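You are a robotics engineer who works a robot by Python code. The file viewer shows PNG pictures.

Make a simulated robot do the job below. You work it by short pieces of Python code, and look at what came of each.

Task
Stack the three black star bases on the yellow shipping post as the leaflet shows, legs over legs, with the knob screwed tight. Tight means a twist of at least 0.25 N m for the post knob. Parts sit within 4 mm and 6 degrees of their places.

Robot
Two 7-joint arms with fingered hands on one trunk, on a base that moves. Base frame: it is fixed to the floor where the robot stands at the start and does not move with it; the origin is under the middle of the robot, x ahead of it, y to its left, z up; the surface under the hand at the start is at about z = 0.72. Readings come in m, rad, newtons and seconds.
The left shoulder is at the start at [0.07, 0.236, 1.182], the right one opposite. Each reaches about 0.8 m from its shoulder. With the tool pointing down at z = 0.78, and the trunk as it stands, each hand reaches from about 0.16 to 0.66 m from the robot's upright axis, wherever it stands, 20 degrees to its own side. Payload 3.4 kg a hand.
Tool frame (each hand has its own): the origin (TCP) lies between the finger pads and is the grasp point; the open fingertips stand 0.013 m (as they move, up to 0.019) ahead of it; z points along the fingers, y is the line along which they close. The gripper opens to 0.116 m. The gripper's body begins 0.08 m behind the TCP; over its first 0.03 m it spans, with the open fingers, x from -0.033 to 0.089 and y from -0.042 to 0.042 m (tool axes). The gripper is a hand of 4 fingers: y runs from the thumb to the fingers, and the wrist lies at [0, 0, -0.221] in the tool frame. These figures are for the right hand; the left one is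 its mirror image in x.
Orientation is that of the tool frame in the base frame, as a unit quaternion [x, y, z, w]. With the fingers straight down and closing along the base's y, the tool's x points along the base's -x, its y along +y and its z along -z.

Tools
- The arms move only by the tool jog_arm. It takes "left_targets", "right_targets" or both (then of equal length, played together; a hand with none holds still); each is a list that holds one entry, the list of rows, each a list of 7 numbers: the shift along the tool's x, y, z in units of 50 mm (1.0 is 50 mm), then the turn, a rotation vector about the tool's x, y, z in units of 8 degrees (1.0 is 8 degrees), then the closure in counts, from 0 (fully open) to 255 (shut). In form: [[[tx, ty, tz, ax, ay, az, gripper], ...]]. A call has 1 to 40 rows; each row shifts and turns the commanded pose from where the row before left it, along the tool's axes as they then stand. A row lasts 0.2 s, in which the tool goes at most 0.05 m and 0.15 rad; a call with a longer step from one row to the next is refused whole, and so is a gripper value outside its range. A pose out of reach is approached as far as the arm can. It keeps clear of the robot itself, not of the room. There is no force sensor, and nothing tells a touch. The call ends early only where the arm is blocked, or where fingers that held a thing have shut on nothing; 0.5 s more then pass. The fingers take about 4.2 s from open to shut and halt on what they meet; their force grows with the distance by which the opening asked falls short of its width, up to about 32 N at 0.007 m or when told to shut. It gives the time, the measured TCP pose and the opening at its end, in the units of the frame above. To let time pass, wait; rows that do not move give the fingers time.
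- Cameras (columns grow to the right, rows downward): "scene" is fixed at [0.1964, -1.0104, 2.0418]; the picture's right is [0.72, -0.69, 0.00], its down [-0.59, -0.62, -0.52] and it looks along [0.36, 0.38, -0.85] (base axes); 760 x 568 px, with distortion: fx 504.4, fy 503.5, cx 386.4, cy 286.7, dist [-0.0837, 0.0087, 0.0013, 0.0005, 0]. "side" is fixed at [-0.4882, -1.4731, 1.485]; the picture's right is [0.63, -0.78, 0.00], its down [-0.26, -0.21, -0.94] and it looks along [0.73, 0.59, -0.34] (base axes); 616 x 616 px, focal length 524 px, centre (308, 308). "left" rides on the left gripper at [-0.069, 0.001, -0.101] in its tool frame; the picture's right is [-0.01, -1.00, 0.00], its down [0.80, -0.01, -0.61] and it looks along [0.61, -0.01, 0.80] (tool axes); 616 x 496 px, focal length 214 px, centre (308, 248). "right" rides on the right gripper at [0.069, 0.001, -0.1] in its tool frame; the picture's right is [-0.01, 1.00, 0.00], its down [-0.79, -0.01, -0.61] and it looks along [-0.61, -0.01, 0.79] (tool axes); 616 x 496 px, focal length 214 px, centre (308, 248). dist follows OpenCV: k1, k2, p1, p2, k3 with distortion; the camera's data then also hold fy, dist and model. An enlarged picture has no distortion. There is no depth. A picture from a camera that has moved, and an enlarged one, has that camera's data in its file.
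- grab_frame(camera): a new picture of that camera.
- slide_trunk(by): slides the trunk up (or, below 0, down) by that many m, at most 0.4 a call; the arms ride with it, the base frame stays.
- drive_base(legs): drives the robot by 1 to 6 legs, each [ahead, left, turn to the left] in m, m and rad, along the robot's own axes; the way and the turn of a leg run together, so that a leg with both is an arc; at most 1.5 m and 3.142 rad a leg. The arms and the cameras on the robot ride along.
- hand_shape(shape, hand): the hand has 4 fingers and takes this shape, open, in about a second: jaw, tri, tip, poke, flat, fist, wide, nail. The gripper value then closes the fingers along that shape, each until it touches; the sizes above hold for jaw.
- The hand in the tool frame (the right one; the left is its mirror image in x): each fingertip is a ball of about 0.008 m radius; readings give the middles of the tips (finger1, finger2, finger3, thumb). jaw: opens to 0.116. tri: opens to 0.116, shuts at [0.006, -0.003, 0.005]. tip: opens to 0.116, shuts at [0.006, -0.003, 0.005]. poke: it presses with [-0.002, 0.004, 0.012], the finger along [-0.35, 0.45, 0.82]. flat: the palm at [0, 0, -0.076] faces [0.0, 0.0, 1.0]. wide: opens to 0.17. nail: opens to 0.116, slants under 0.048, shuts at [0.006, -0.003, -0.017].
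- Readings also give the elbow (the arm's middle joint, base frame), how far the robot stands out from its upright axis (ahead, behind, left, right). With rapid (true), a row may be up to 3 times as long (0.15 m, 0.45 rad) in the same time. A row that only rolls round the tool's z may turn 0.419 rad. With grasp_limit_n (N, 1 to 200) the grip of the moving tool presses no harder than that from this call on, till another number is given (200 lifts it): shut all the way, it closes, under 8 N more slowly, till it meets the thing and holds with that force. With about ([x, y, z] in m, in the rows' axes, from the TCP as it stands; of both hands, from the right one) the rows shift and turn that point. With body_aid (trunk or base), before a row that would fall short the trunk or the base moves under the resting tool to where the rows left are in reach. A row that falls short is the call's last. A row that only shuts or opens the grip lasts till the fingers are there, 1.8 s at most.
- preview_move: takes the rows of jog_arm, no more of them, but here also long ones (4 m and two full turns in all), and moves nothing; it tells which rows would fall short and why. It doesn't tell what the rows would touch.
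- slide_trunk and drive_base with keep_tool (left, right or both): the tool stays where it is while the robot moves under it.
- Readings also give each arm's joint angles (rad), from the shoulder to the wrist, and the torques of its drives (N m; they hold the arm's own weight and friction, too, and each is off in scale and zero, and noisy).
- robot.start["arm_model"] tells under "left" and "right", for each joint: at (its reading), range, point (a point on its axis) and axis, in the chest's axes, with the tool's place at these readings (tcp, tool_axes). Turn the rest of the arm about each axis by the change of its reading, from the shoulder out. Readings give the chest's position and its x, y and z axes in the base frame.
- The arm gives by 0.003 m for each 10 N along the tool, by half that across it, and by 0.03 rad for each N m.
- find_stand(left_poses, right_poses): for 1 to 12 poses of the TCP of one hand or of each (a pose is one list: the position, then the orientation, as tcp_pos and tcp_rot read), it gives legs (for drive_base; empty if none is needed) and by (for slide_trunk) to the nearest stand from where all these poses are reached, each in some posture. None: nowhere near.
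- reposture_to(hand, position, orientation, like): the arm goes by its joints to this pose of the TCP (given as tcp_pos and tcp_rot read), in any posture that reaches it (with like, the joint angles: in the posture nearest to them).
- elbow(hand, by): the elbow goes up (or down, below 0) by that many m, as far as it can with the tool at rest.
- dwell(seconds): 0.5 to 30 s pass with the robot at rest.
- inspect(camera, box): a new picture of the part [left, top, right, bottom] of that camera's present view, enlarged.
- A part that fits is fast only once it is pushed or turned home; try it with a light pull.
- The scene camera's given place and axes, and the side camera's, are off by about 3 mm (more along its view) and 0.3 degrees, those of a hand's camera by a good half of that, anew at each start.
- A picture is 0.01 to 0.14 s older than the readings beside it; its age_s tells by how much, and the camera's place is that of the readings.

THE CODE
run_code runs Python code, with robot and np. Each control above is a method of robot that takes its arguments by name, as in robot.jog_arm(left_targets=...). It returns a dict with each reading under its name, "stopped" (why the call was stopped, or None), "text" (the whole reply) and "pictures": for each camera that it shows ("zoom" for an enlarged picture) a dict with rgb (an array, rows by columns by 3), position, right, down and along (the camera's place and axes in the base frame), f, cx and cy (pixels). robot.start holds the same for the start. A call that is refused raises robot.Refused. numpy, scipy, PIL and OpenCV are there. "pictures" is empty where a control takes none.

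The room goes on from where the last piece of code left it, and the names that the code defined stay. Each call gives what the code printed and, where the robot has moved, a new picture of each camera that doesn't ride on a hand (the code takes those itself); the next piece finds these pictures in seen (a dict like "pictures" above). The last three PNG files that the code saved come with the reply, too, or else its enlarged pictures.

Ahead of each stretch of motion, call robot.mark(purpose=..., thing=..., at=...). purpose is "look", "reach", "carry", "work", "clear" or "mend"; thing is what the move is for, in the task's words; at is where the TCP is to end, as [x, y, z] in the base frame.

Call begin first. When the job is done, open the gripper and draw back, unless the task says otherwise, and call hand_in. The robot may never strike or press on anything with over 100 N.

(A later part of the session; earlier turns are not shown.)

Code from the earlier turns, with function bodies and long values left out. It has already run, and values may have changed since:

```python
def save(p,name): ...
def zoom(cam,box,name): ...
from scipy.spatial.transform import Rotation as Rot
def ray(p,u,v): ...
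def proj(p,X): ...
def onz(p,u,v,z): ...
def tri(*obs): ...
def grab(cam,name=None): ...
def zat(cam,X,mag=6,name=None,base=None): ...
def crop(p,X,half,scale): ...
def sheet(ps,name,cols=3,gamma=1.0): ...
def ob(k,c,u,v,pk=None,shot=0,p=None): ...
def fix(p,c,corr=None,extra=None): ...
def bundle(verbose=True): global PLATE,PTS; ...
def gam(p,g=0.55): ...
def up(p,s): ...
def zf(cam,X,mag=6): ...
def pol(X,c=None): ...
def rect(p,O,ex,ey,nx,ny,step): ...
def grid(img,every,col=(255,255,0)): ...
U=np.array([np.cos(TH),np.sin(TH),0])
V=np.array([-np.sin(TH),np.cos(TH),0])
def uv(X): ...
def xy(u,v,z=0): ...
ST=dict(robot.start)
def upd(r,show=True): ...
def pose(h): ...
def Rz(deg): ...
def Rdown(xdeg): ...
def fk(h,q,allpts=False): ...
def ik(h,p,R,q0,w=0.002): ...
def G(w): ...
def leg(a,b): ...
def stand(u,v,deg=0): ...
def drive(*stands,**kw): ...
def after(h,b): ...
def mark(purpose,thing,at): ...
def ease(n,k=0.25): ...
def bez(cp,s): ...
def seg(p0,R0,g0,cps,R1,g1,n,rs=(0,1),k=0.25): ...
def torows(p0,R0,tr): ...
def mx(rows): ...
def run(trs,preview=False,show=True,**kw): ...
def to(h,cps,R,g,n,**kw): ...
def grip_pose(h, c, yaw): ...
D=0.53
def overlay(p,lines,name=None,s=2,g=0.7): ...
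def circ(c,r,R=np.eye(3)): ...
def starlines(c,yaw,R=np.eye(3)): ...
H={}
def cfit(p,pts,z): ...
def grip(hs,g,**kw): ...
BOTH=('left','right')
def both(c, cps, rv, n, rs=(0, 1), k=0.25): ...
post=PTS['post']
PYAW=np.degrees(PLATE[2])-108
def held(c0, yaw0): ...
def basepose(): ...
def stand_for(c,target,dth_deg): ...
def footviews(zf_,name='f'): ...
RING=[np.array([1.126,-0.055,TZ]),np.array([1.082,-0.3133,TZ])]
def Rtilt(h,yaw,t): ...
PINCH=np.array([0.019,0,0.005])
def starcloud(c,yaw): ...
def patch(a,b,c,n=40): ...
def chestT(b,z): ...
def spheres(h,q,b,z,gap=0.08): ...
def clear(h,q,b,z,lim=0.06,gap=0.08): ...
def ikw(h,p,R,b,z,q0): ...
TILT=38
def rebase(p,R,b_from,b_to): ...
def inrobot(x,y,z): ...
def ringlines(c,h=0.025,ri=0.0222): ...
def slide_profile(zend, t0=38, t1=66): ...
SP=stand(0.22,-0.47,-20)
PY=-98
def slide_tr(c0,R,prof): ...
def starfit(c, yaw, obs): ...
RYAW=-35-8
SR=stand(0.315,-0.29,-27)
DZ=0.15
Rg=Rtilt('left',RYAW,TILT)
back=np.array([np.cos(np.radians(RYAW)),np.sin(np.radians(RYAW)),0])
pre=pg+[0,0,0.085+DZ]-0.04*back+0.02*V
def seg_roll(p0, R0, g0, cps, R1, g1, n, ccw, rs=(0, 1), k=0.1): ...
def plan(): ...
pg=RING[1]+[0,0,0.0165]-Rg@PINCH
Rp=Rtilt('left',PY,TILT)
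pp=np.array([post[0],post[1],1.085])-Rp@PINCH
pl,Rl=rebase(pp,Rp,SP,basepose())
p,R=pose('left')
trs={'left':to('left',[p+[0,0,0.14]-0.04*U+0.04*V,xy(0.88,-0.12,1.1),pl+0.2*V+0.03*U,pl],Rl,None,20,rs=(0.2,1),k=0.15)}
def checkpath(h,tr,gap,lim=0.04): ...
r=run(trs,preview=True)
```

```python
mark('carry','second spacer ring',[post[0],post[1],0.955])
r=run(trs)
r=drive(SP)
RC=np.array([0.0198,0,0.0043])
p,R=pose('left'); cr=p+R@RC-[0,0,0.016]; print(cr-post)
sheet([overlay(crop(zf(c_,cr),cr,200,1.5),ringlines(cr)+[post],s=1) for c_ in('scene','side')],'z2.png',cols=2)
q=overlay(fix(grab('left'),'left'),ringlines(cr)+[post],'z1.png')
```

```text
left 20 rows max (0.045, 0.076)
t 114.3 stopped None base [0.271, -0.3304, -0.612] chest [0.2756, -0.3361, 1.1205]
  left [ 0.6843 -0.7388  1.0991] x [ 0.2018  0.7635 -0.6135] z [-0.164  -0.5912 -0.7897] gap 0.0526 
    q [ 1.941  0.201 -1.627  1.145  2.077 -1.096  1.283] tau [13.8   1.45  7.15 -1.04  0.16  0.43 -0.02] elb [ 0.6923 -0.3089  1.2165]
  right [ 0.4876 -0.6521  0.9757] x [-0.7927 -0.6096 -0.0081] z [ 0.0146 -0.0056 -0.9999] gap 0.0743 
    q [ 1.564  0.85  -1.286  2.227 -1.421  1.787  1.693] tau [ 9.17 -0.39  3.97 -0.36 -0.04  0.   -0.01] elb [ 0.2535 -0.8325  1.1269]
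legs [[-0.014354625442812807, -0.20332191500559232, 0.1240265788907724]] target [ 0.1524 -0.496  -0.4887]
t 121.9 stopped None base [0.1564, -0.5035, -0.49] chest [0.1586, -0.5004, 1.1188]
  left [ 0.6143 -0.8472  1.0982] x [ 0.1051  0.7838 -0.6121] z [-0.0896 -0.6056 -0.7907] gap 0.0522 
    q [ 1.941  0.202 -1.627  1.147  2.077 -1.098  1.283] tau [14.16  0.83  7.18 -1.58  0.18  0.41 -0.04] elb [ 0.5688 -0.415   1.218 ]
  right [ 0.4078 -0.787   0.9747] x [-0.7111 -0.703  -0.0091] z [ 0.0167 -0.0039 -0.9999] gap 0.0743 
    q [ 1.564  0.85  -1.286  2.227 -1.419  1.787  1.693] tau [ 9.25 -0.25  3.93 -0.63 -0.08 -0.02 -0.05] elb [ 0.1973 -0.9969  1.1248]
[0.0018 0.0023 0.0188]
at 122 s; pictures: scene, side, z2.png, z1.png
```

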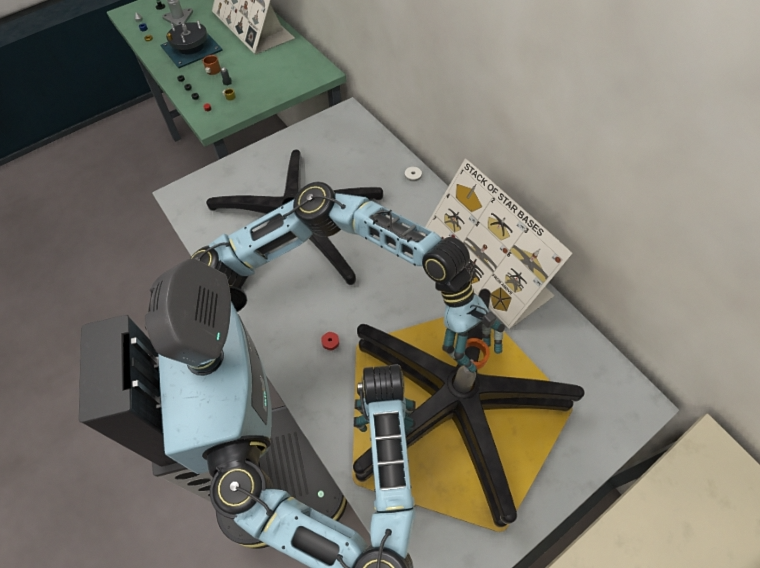

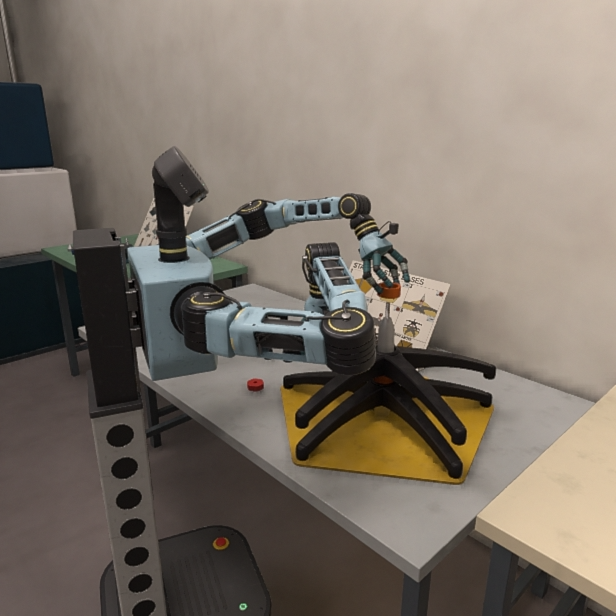

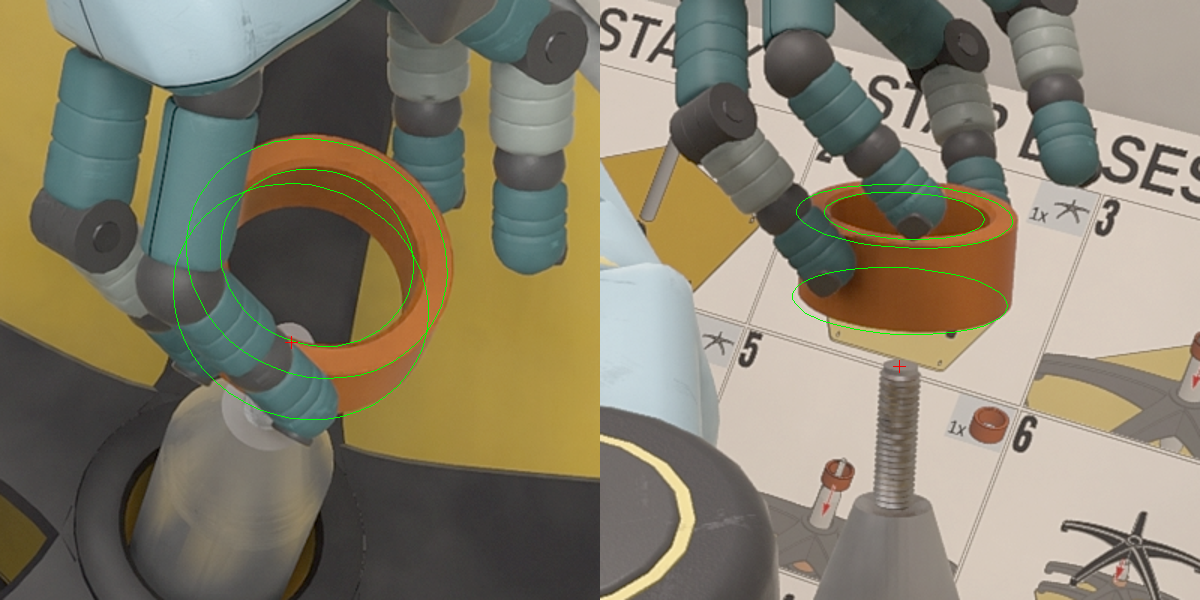

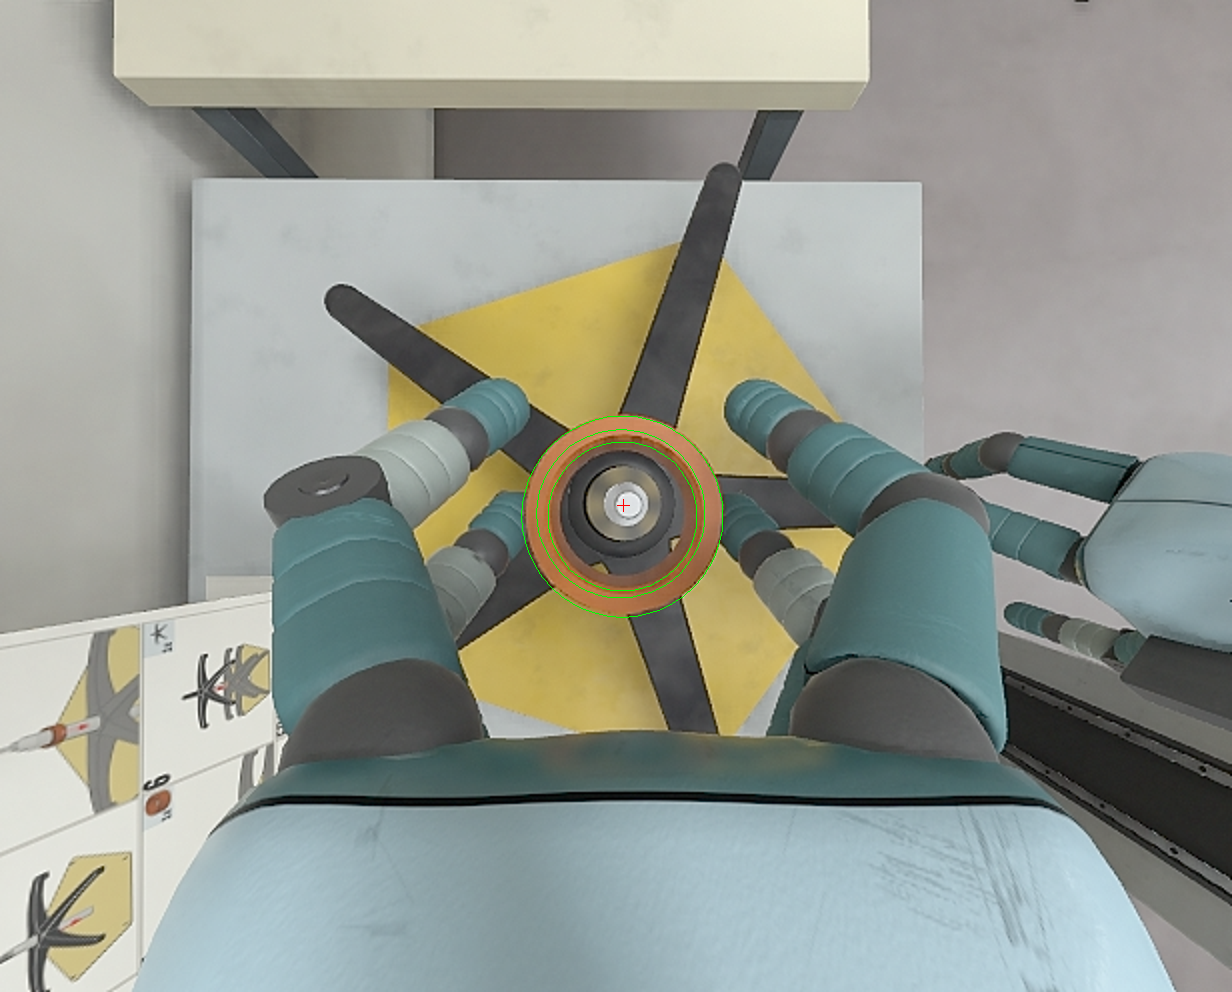

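```python
p,R=pose('left'); PV=RC; c1=p+R@PV; c0=c1-[0.0035,0.0023,0]
tr=slide_tr((c0+c1)/2,R,[(c1[2]-0.008,0)])+slide_tr(c0,R,[(1.058,0),(1.038,0),(1.018,0),(1.003,0),(0.993,0),(0.984,0),(0.976,0),(0.968,2),(0.961,7),(0.954,13),(0.947,18),(0.941,20),(0.9375,20)])
r=run({'left':tr})
p,R=pose('left'); cr=p+R@PV-[0,0,0.016]; print(cr)
ideal=np.array([post[0],post[1],0.9205])
sheet([overlay(crop(zf(c_,cr),cr,150,2),ringlines(ideal),s=1) for c_ in('scene','side')],'z2.png',cols=2)
q=overlay(fix(grab('left'),'left'),ringlines(ideal),'z3.png',s=1.5)
A=up(gam(zf('scene',[0.72,-0.06,0.8],2.8),0.55),1.6)
q=overlay(A,starlines(np.array([0.699,-0.048,0.823]),15),'z1.png',s=1,g=1)
```

```text
left 14 rows max (0.02, 0.105)
t 125.1 stopped None base [0.1564, -0.5035, -0.49] chest [0.1586, -0.4999, 1.1193]
  left [ 0.6123 -0.8427  0.9567] x [ 0.0681  0.5278 -0.8467] z [-0.1246 -0.8375 -0.5321] gap 0.0521 
    q [ 1.56   0.469 -1.686  1.534  1.869 -0.466  1.218] tau [13.23 -1.    7.91  0.33  0.09  0.44 -0.02] elb [ 0.6043 -0.3537  1.1111]
  right [ 0.4081 -0.7868  0.9747] x [-0.7111 -0.703  -0.0091] z [ 0.0167 -0.0039 -0.9999] gap 0.0743 
    q [ 1.562  0.852 -1.288  2.225 -1.422  1.785  1.691] tau [ 9.21 -1.01  4.08 -0.47 -0.04 -0.01 -0.01] elb [ 0.1973 -0.9969  1.1248]
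[ 0.6131 -0.8359  0.9216]
at 125 s; pictures: scene, side, z2.png, z3.png, z1.png
```

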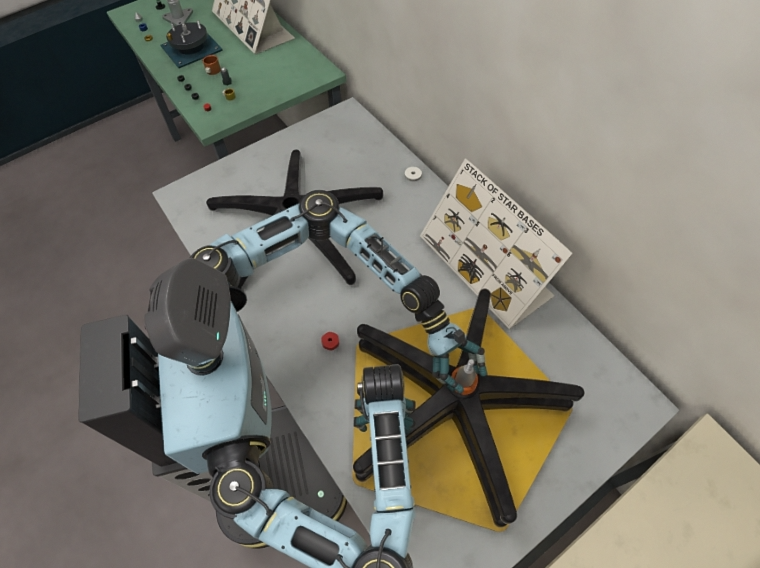

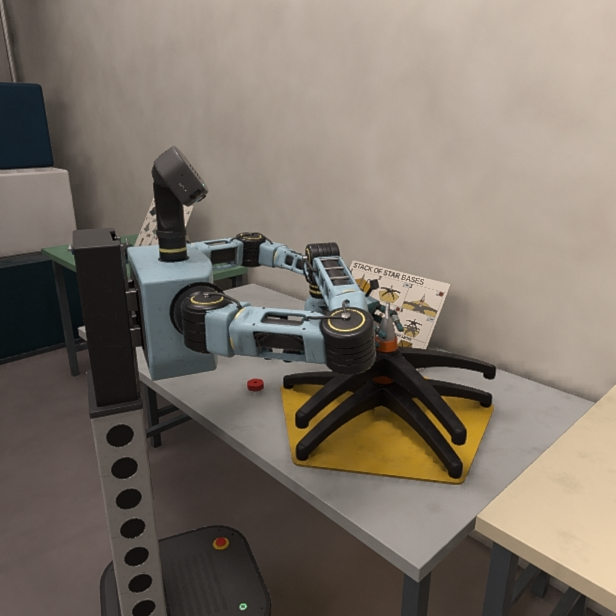

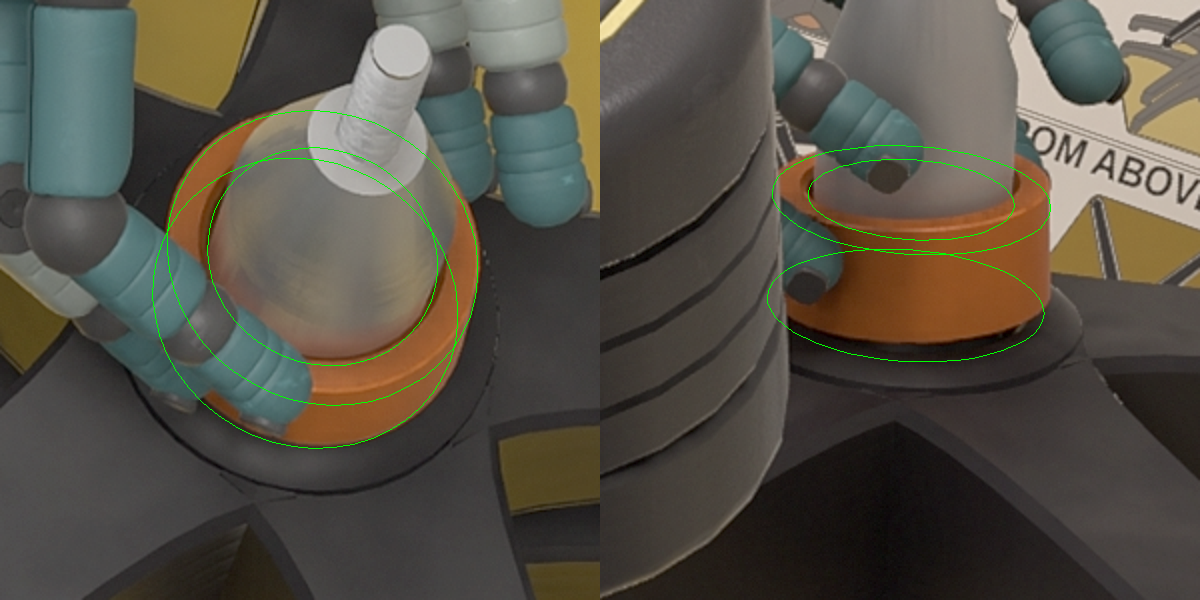

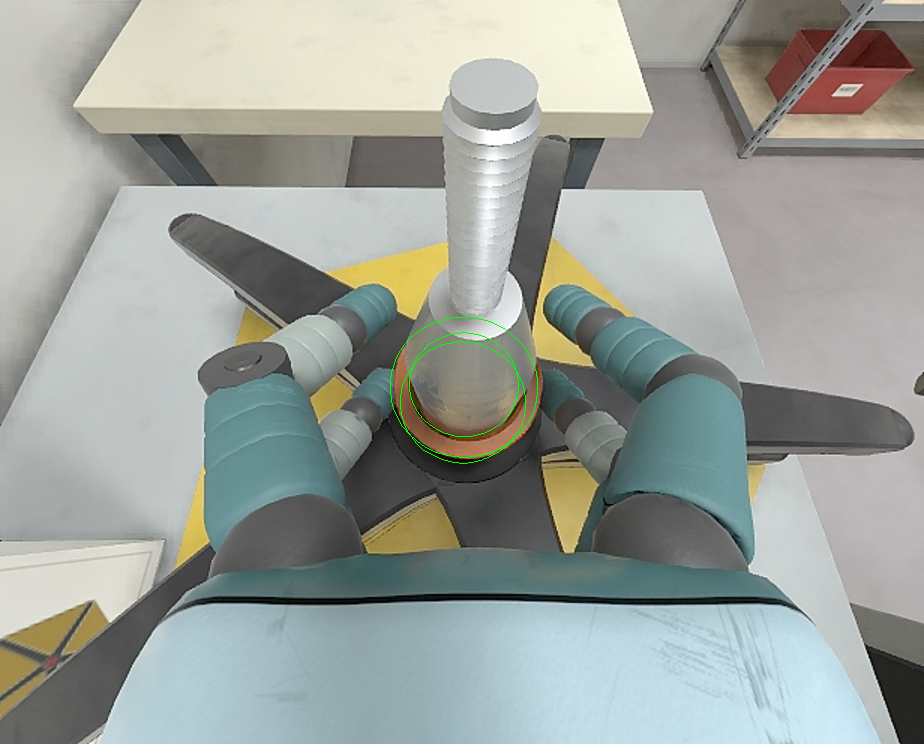

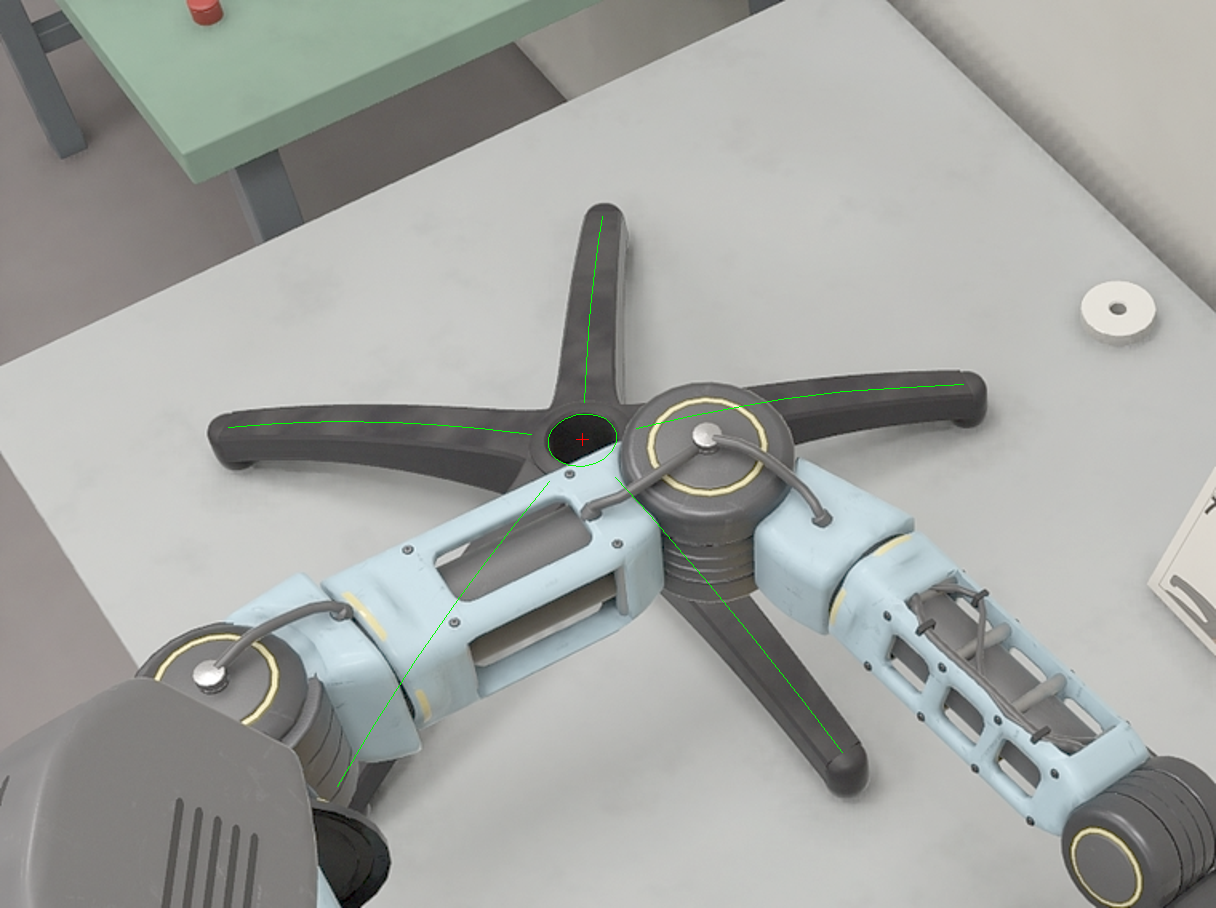

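```python
hub3=np.array([0.699,-0.048,0.823]); yaw3=14.9
X=hub3-D*np.array([np.cos(np.radians(yaw3)),np.sin(np.radians(yaw3)),0]); SS=np.array([X[0],X[1],np.radians(yaw3)])
pg,Rg=grip_pose('left',hub3,yaw3)
pl,Rl=rebase(pg+[0,0,0.19],Rg,SS,basepose()); print(uv(pl))
def plan():
    p,R=pose('left'); p1=p+0.07*V+[0,0,0.025]; g=G(0.075)
    return {'left':[(p+(p1-p)*s,R,g) for s in(0.15,0.45,0.78,1.0)]+seg_roll(p1,R,g,[pl],Rl,g,24,False,k=0.03)}
r=run(plan(),preview=True)
if 'every row is in reach' in r['text']:
    mark('clear','second spacer ring',pl)
    r=grip(['left'],G(0.075))
    r=run(plan(),grasp_limit_n=200)
    mark('reach','third star base',grip_pose('right',hub3,yaw3)[0])
    r=drive(SS)
    trs={}
    for h in BOTH:
        p,R=grip_pose(h,hub3,yaw3)
        trs[h]=to(h,[p+[0,0,0.11],p+[0,0,0.05]],R,G(0.075),8)
    r=run(trs)
    for h in BOTH:
        H[h]=overlay(fix(grab(h),h),starlines(hub3,yaw3),None,s=1.3)
    sheet([H['left'],H['right']],'z1.png',cols=2)
    sheet([overlay(crop(zf(c_,ideal),ideal,120,3),ringlines(ideal),s=1) for c_ in('scene','side')],'z2.png',cols=2)
```

```text
[ 0.7273 -0.5333  0.981 ]
roll 182.13488497653637
left 28 rows max (0.0245, 0.141)
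every row is in reach
left fingertips at the last pose, as now bent (base frame): [[0.614, -0.606, 0.976], [0.608, -0.643, 0.976], [0.675, -0.655, 0.977], [0.681, -0.617, 0.978]]
t 126.7 stopped None base [0.1564, -0.5035, -0.49] chest [0.1588, -0.5002, 1.1193]
  left [ 0.6121 -0.8438  0.9584] x [ 0.0675  0.5262 -0.8477] z [-0.1228 -0.8387 -0.5305] gap 0.0736 
    q [ 1.559  0.469 -1.684  1.534  1.868 -0.464  1.218] tau [13.67 -0.23  8.27  0.62  0.12  0.55  0.  ] elb [ 0.6043 -0.3537  1.1111]
  right [ 0.4082 -0.787   0.9746] x [-0.7111 -0.703  -0.0091] z [ 0.0167 -0.0039 -0.9999] gap 0.0743 
    q [ 1.564  0.852 -1.286  2.227 -1.421  1.785  1.693] tau [ 9.22 -0.53  4.2  -0.26 -0.03  0.   -0.02] elb [ 0.1973 -0.9969  1.1248]
roll 182.2209523046536
left 28 rows max (0.0245, 0.141)
t 132.9 stopped None base [0.1564, -0.5035, -0.49] chest [0.1589, -0.4999, 1.1185]
  left [ 0.645  -0.6299  0.9803] x [-0.1733 -0.9849  0.0028] z [-0.0002 -0.0028 -1.    ] gap 0.0738 
    q [ 1.831  0.562 -1.649  1.59   1.791 -1.623 -1.801] tau [13.41 -0.92  7.2  -0.76 -0.1  -0.21  0.04] elb [ 0.5982 -0.3241  1.1817]
  right [ 0.4083 -0.7868  0.9746] x [-0.7111 -0.703  -0.0091] z [ 0.0167 -0.0039 -0.9999] gap 0.0743 
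    q [ 1.564  0.85  -1.286  2.225 -1.419  1.787  1.693] tau [ 9.21 -0.35  4.07 -0.28 -0.04  0.01 -0.01] elb [ 0.1973 -0.9969  1.1248]
legs [[-0.006365170389958432, 0.32822231566576815, 0.7489091809351693]] target [ 0.1868 -0.1843  0.2601]
t 135.4 stopped None base [0.1859, -0.1744, 0.273] chest [0.1885, -0.1782, 1.1189]
  left [0.6316 0.063  0.98  ] x [ 0.5562 -0.831  -0.0064] z [-0.0007  0.0072 -1.    ] gap 0.0738 
    q [ 1.833  0.56  -1.653  1.592  1.787 -1.625 -1.798] tau [12.8   0.1   7.27 -0.92 -0.06 -0.22 -0.04] elb [0.3861 0.252  1.1803]
  right [ 0.5672 -0.2148  0.9757] x [-0.0282 -0.9996 -0.0101] z [ 0.0157  0.0097 -0.9998] gap 0.0743 
    q [ 1.564  0.85  -1.286  2.225 -1.419  1.787  1.693] tau [ 9.49 -1.19  4.18 -0.48 -0.06 -0.09 -0.05] elb [ 0.5628 -0.5111  1.1252]
left 8 rows max (0.0211, 0.003)
right 8 rows max (0.0296, 0.005)
t 137.6 stopped None base [0.1859, -0.1744, 0.272] chest [0.188, -0.1766, 1.1178]
  left [0.6286 0.0573 0.8409] x [ 0.5413 -0.8409  0.    ] z [ 0. -0. -1.] gap 0.0738 
    q [ 1.611  0.548 -1.784  1.621  1.592 -1.375 -1.773] tau [12.76  0.19  7.29  0.65 -0.08 -0.08  0.02] elb [0.3974 0.2467 1.1203]
  right [ 0.6911 -0.1727  0.8386] x [-0.0565 -0.9984  0.0029] z [-0.0029 -0.0027 -1.    ] gap 0.0743 
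    q [ 1.36   0.632 -1.473  1.656 -1.742  1.559  1.347] tau [11.78 -0.25  5.03  1.16 -0.07 -0.01 -0.03] elb [ 0.5772 -0.4572  1.0715]
at 138 s; pictures: scene, side, z1.png, z2.png
```

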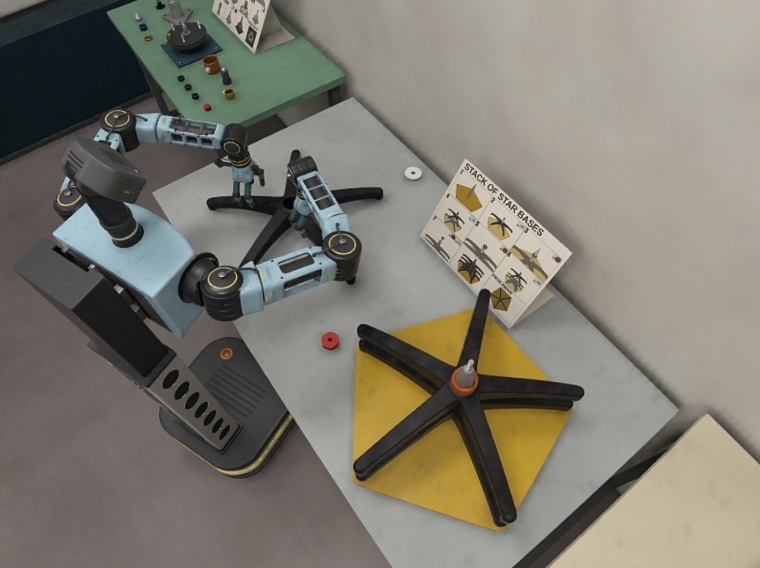

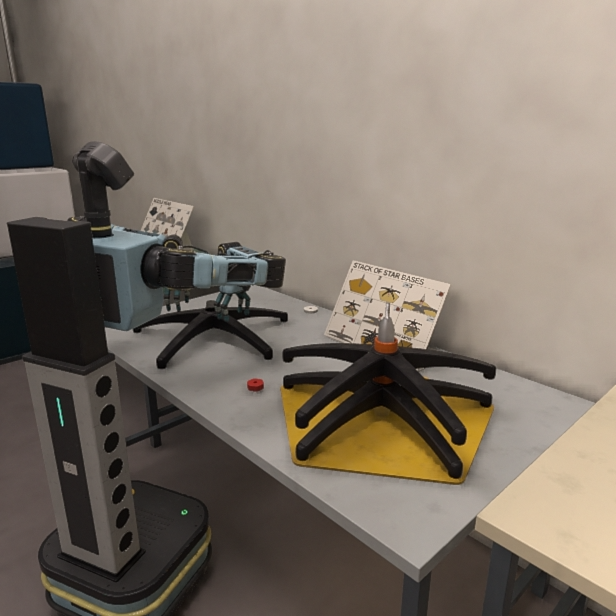

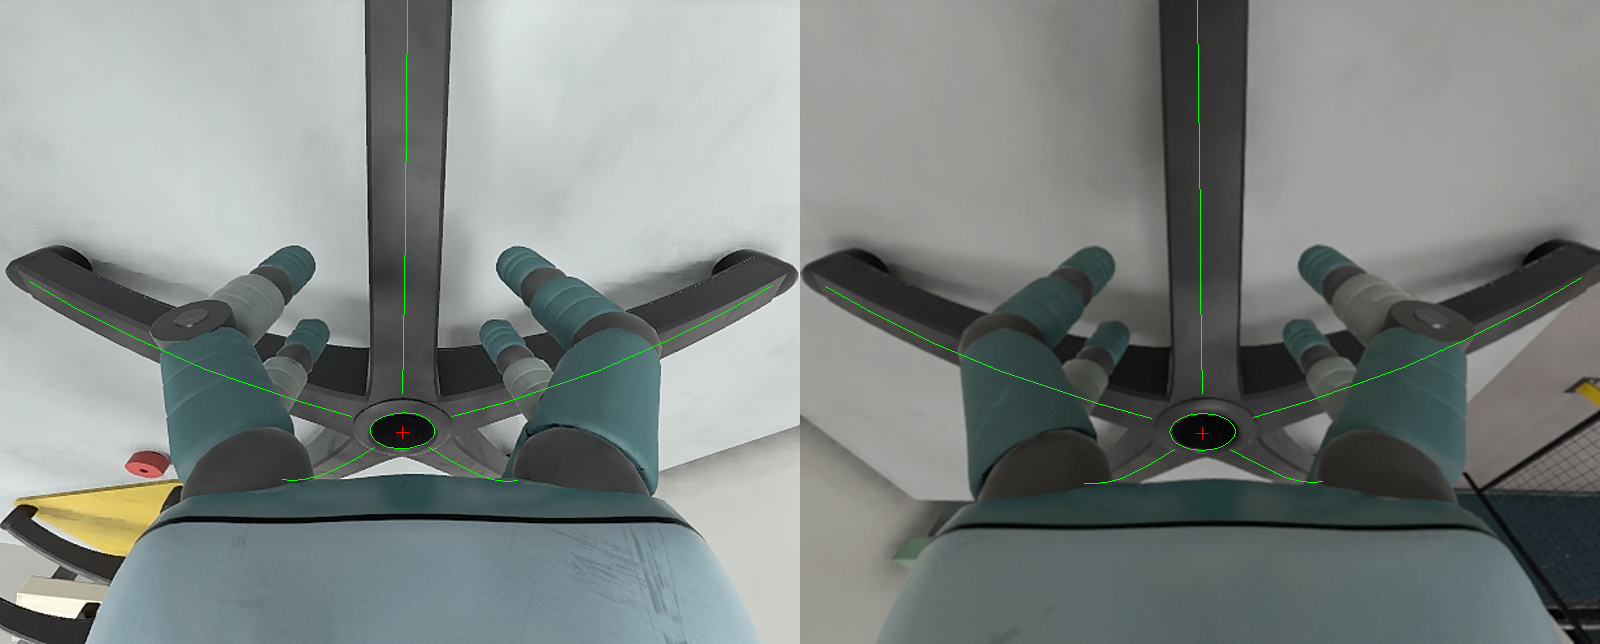

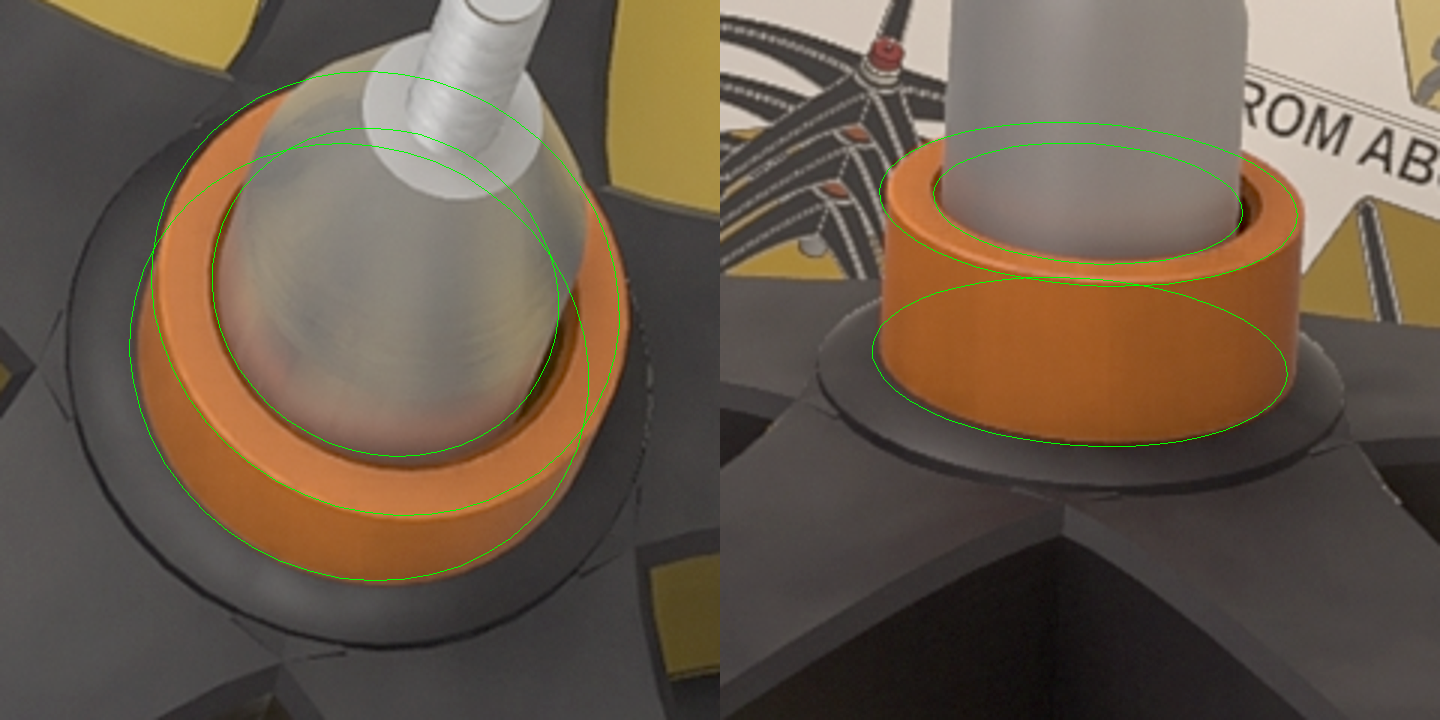

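```python
hub3=np.array([0.6983,-0.048,0.8235]); yaw3=14.75
trs={}
for h in BOTH:
    p,R=grip_pose(h,hub3,yaw3)
    trs[h]=to(h,[p],R,G(0.056),5)
r=run(trs)
r=grip(BOTH,255,grasp_limit_n=200)
print(ST['left_fingertips'],ST['right_fingertips'])
G0={h:pose(h) for h in BOTH}
assert all(0.033<ST[h+'_finger_gap']<0.04 for h in BOTH)
mark('carry','third star base',grip_pose('right',[post[0],post[1],1.008],PYAW)[0])
r=upd(robot.slide_trunk(by=0.27))
c,yaw,n=held(hub3,yaw3); print(c,yaw,n)
r=run(both(c,[c+[0,0,0.075]],Rz(yaw)@[0,np.radians(-1.0),0],5))
c,yaw,n=held(hub3,yaw3); print(c,yaw,n)
q=overlay(zf('side',c-[0,0,0.08],3),starlines(c,yaw),'z2.png',s=1.8)
```

```text
left 5 rows max (0.0121, 0.0)
right 5 rows max (0.0115, 0.001)
t 139.8 stopped None base [0.1859, -0.1744, 0.272] chest [0.1887, -0.1774, 1.1187]
  left [0.6314 0.0591 0.7936] x [ 0.5413 -0.8409  0.    ] z [ 0. -0. -1.] gap 0.0561 
    q [ 1.552  0.508 -1.859  1.562  1.552 -1.271 -1.782] tau [13.18 -0.08  7.29  0.45 -0.01 -0.13 -0.01] elb [0.4024 0.2411 1.1076]
  right [ 0.6927 -0.1696  0.7925] x [-0.0594 -0.9982 -0.0013] z [-0.0042  0.0015 -1.    ] gap 0.0552 
    q [ 1.302  0.607 -1.536  1.602 -1.796  1.459  1.333] tau [12.41 -0.29  4.79  1.85 -0.06  0.05  0.03] elb [ 0.5763 -0.4514  1.0565]
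t 141.4 stopped None base [0.1859, -0.1744, 0.272] chest [0.1884, -0.1774, 1.1187]
  left [0.6311 0.059  0.7932] x [ 0.5413 -0.8408  0.0027] z [ 0.0008 -0.0027 -1.    ] gap 0.0366 
    q [ 1.55   0.508 -1.859  1.56   1.552 -1.271 -1.784] tau [13.23 -1.11  8.25  0.24 -0.08  0.39  0.  ] elb [0.4028 0.2443 1.1053]
  right [ 0.6919 -0.1698  0.7927] x [-0.0565 -0.9984 -0.0013] z [-0.0042  0.0015 -1.    ] gap 0.0371 
    q [ 1.302  0.609 -1.534  1.604 -1.796  1.459  1.332] tau [12.26 -0.26  5.34  1.78  0.   -0.27  0.  ] elb [ 0.5763 -0.4514  1.0565]
[[-0.0186, 0.0265, 0.0042], [0.0187, 0.0288, 0.0043], [0.0189, -0.0254, 0.0045], [-0.019, -0.0232, 0.0022]] [[0.0188, 0.0258, 0.0035], [-0.0193, 0.0273, 0.0043], [-0.0187, -0.0263, 0.0037], [0.0193, -0.0241, 0.0044]]
t 145.2 stopped None base [0.1859, -0.1744, 0.272] chest [0.1919, -0.1763, 1.3886]
  left [0.6306 0.0579 1.0613] x [ 0.5428 -0.8399  0.0038] z [-0.0038 -0.007  -1.    ] gap 0.0366 
    q [ 1.527  0.518 -1.831  1.567  1.534 -1.285 -1.784] tau [16.76 -1.56 10.93  1.28  0.07  0.38 -0.03] elb [0.3995 0.2459 1.3709]
  right [ 0.6937 -0.1699  1.0619] x [-0.0594 -0.9982 -0.0027] z [-0.0056  0.003  -1.    ] gap 0.0371 
    q [ 1.29   0.613 -1.522  1.613 -1.805  1.464  1.337] tau [15.37 -1.17  7.45  3.16  0.09 -0.68  0.02] elb [ 0.5758 -0.4535  1.322 ]
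[ 0.699  -0.0486  1.092 ] 14.718931052948014 [0.003  0.0014 1.    ]
left 5 rows max (0.0181, 0.004)
right 5 rows max (0.0181, 0.004)
t 146.8 stopped None base [0.1859, -0.1744, 0.272] chest [0.1921, -0.1764, 1.3881]
  left [0.6323 0.0577 1.1377] x [ 0.5389 -0.8423  0.0067] z [ 0.0144  0.0013 -0.9999] gap 0.0366 
    q [ 1.667  0.564 -1.773  1.655  1.623 -1.4   -1.761] tau [16.61 -0.57 10.41  0.78  0.09  0.33 -0.03] elb [0.3927 0.2506 1.4084]
  right [ 0.6939 -0.17    1.1354] x [-0.0536 -0.9985 -0.0118] z [ 0.0173  0.0109 -0.9998] gap 0.0371 
    q [ 1.4    0.646 -1.447  1.698 -1.721  1.592  1.367] tau [14.53 -1.21  7.18  1.68 -0.43 -0.45  0.06] elb [ 0.5774 -0.4614  1.3542]
[ 0.6994 -0.049   1.1678] 14.749426127379902 [-0.0175 -0.0066  0.9998]
at 147 s; pictures: scene, side, z2.png
```

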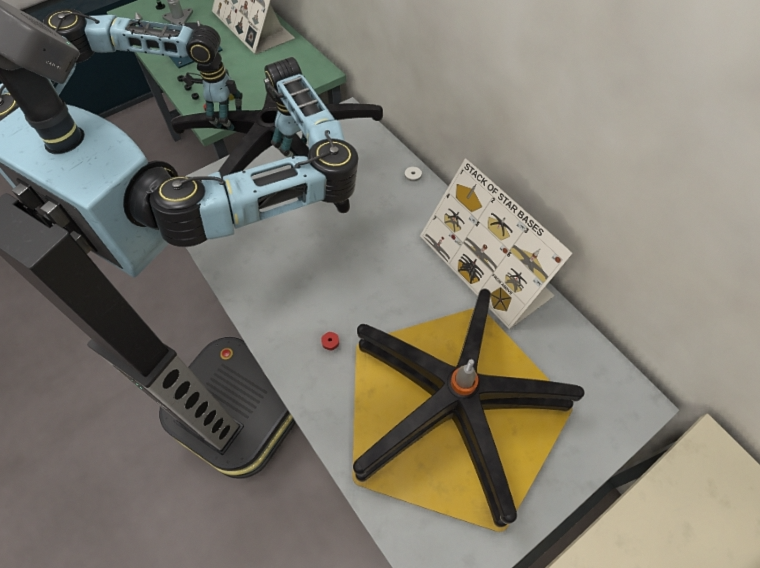

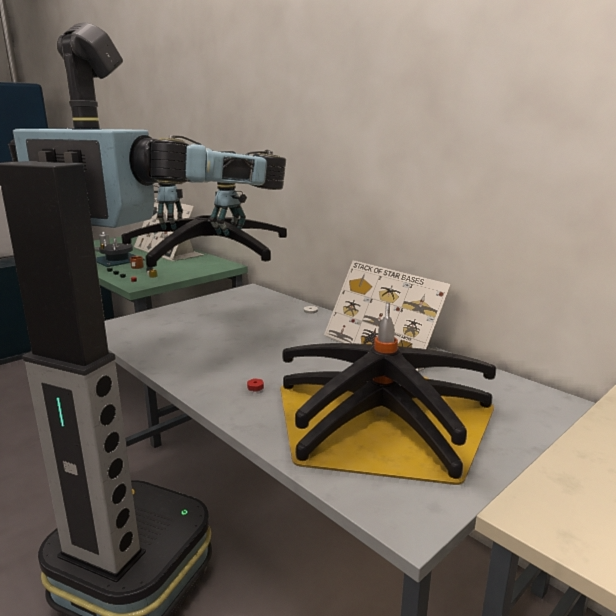

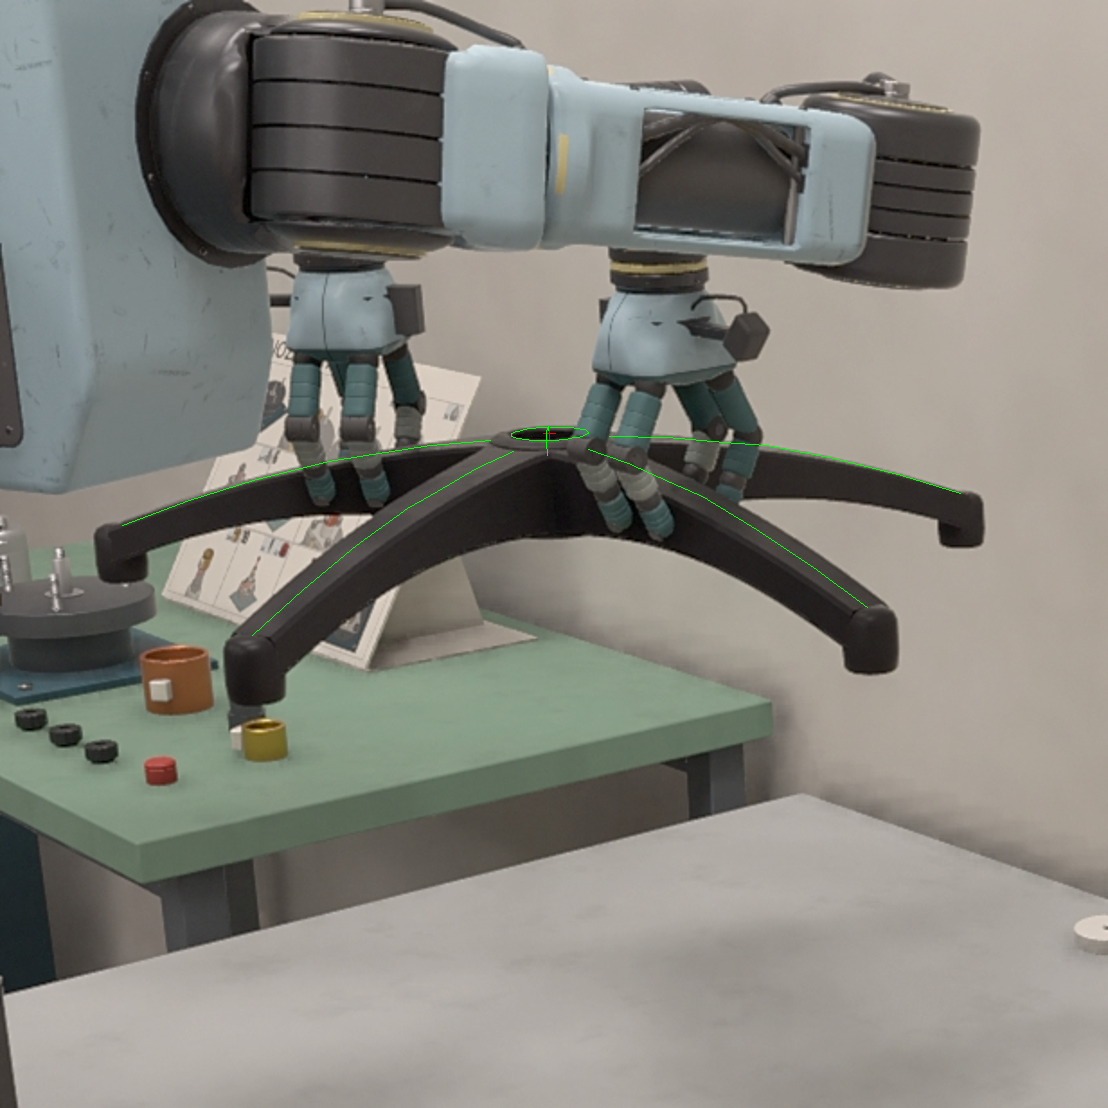

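```python
r=drive(stand_for(c,post,PYAW-yaw))
c,yaw,n=held(hub3,yaw3); print(c,yaw,n,'post',post)
B2=overlay(zf('side',c-[0,0,0.05],2.2),starlines(c,yaw)+[post],'z2.png',s=2)
B1=overlay(zf('scene',c-[0,0,0.03],1.9),starlines(c,yaw)+[post],'z1.png',s=1.8)
```

```text
legs [[-0.14102816754354214, -0.57863051902727, -0.3875609401929558]] target [ 0.0914 -0.7587 -0.115 ]
t 150.8 stopped None base [0.088, -0.7583, -0.099] chest [0.0972, -0.7604, 1.3898]
  left [ 0.5923 -0.7069  1.137 ] x [ 0.1941 -0.9809  0.0086] z [ 0.0162 -0.0055 -0.9999] gap 0.0366 
    q [ 1.665  0.564 -1.775  1.655  1.621 -1.398 -1.759] tau [16.17 -1.34 10.83  0.2   0.02  0.2  -0.09] elb [ 0.4423 -0.4386  1.4071]
  right [ 0.5651 -0.9415  1.1358] x [-0.417  -0.9088 -0.0097] z [ 0.0205  0.0013 -0.9998] gap 0.0371 
    q [ 1.401  0.646 -1.449  1.696 -1.721  1.593  1.365] tau [14.96 -1.34  7.65  1.49 -0.34 -0.53  0.05] elb [ 0.3495 -1.1673  1.3509]
[ 0.615  -0.8307  1.1677] -6.746812783081683 [-0.0202  0.0022  0.9998] post [ 0.6142 -0.8366  1.0478]
at 151 s; pictures: scene, side, z2.png, z1.png
```

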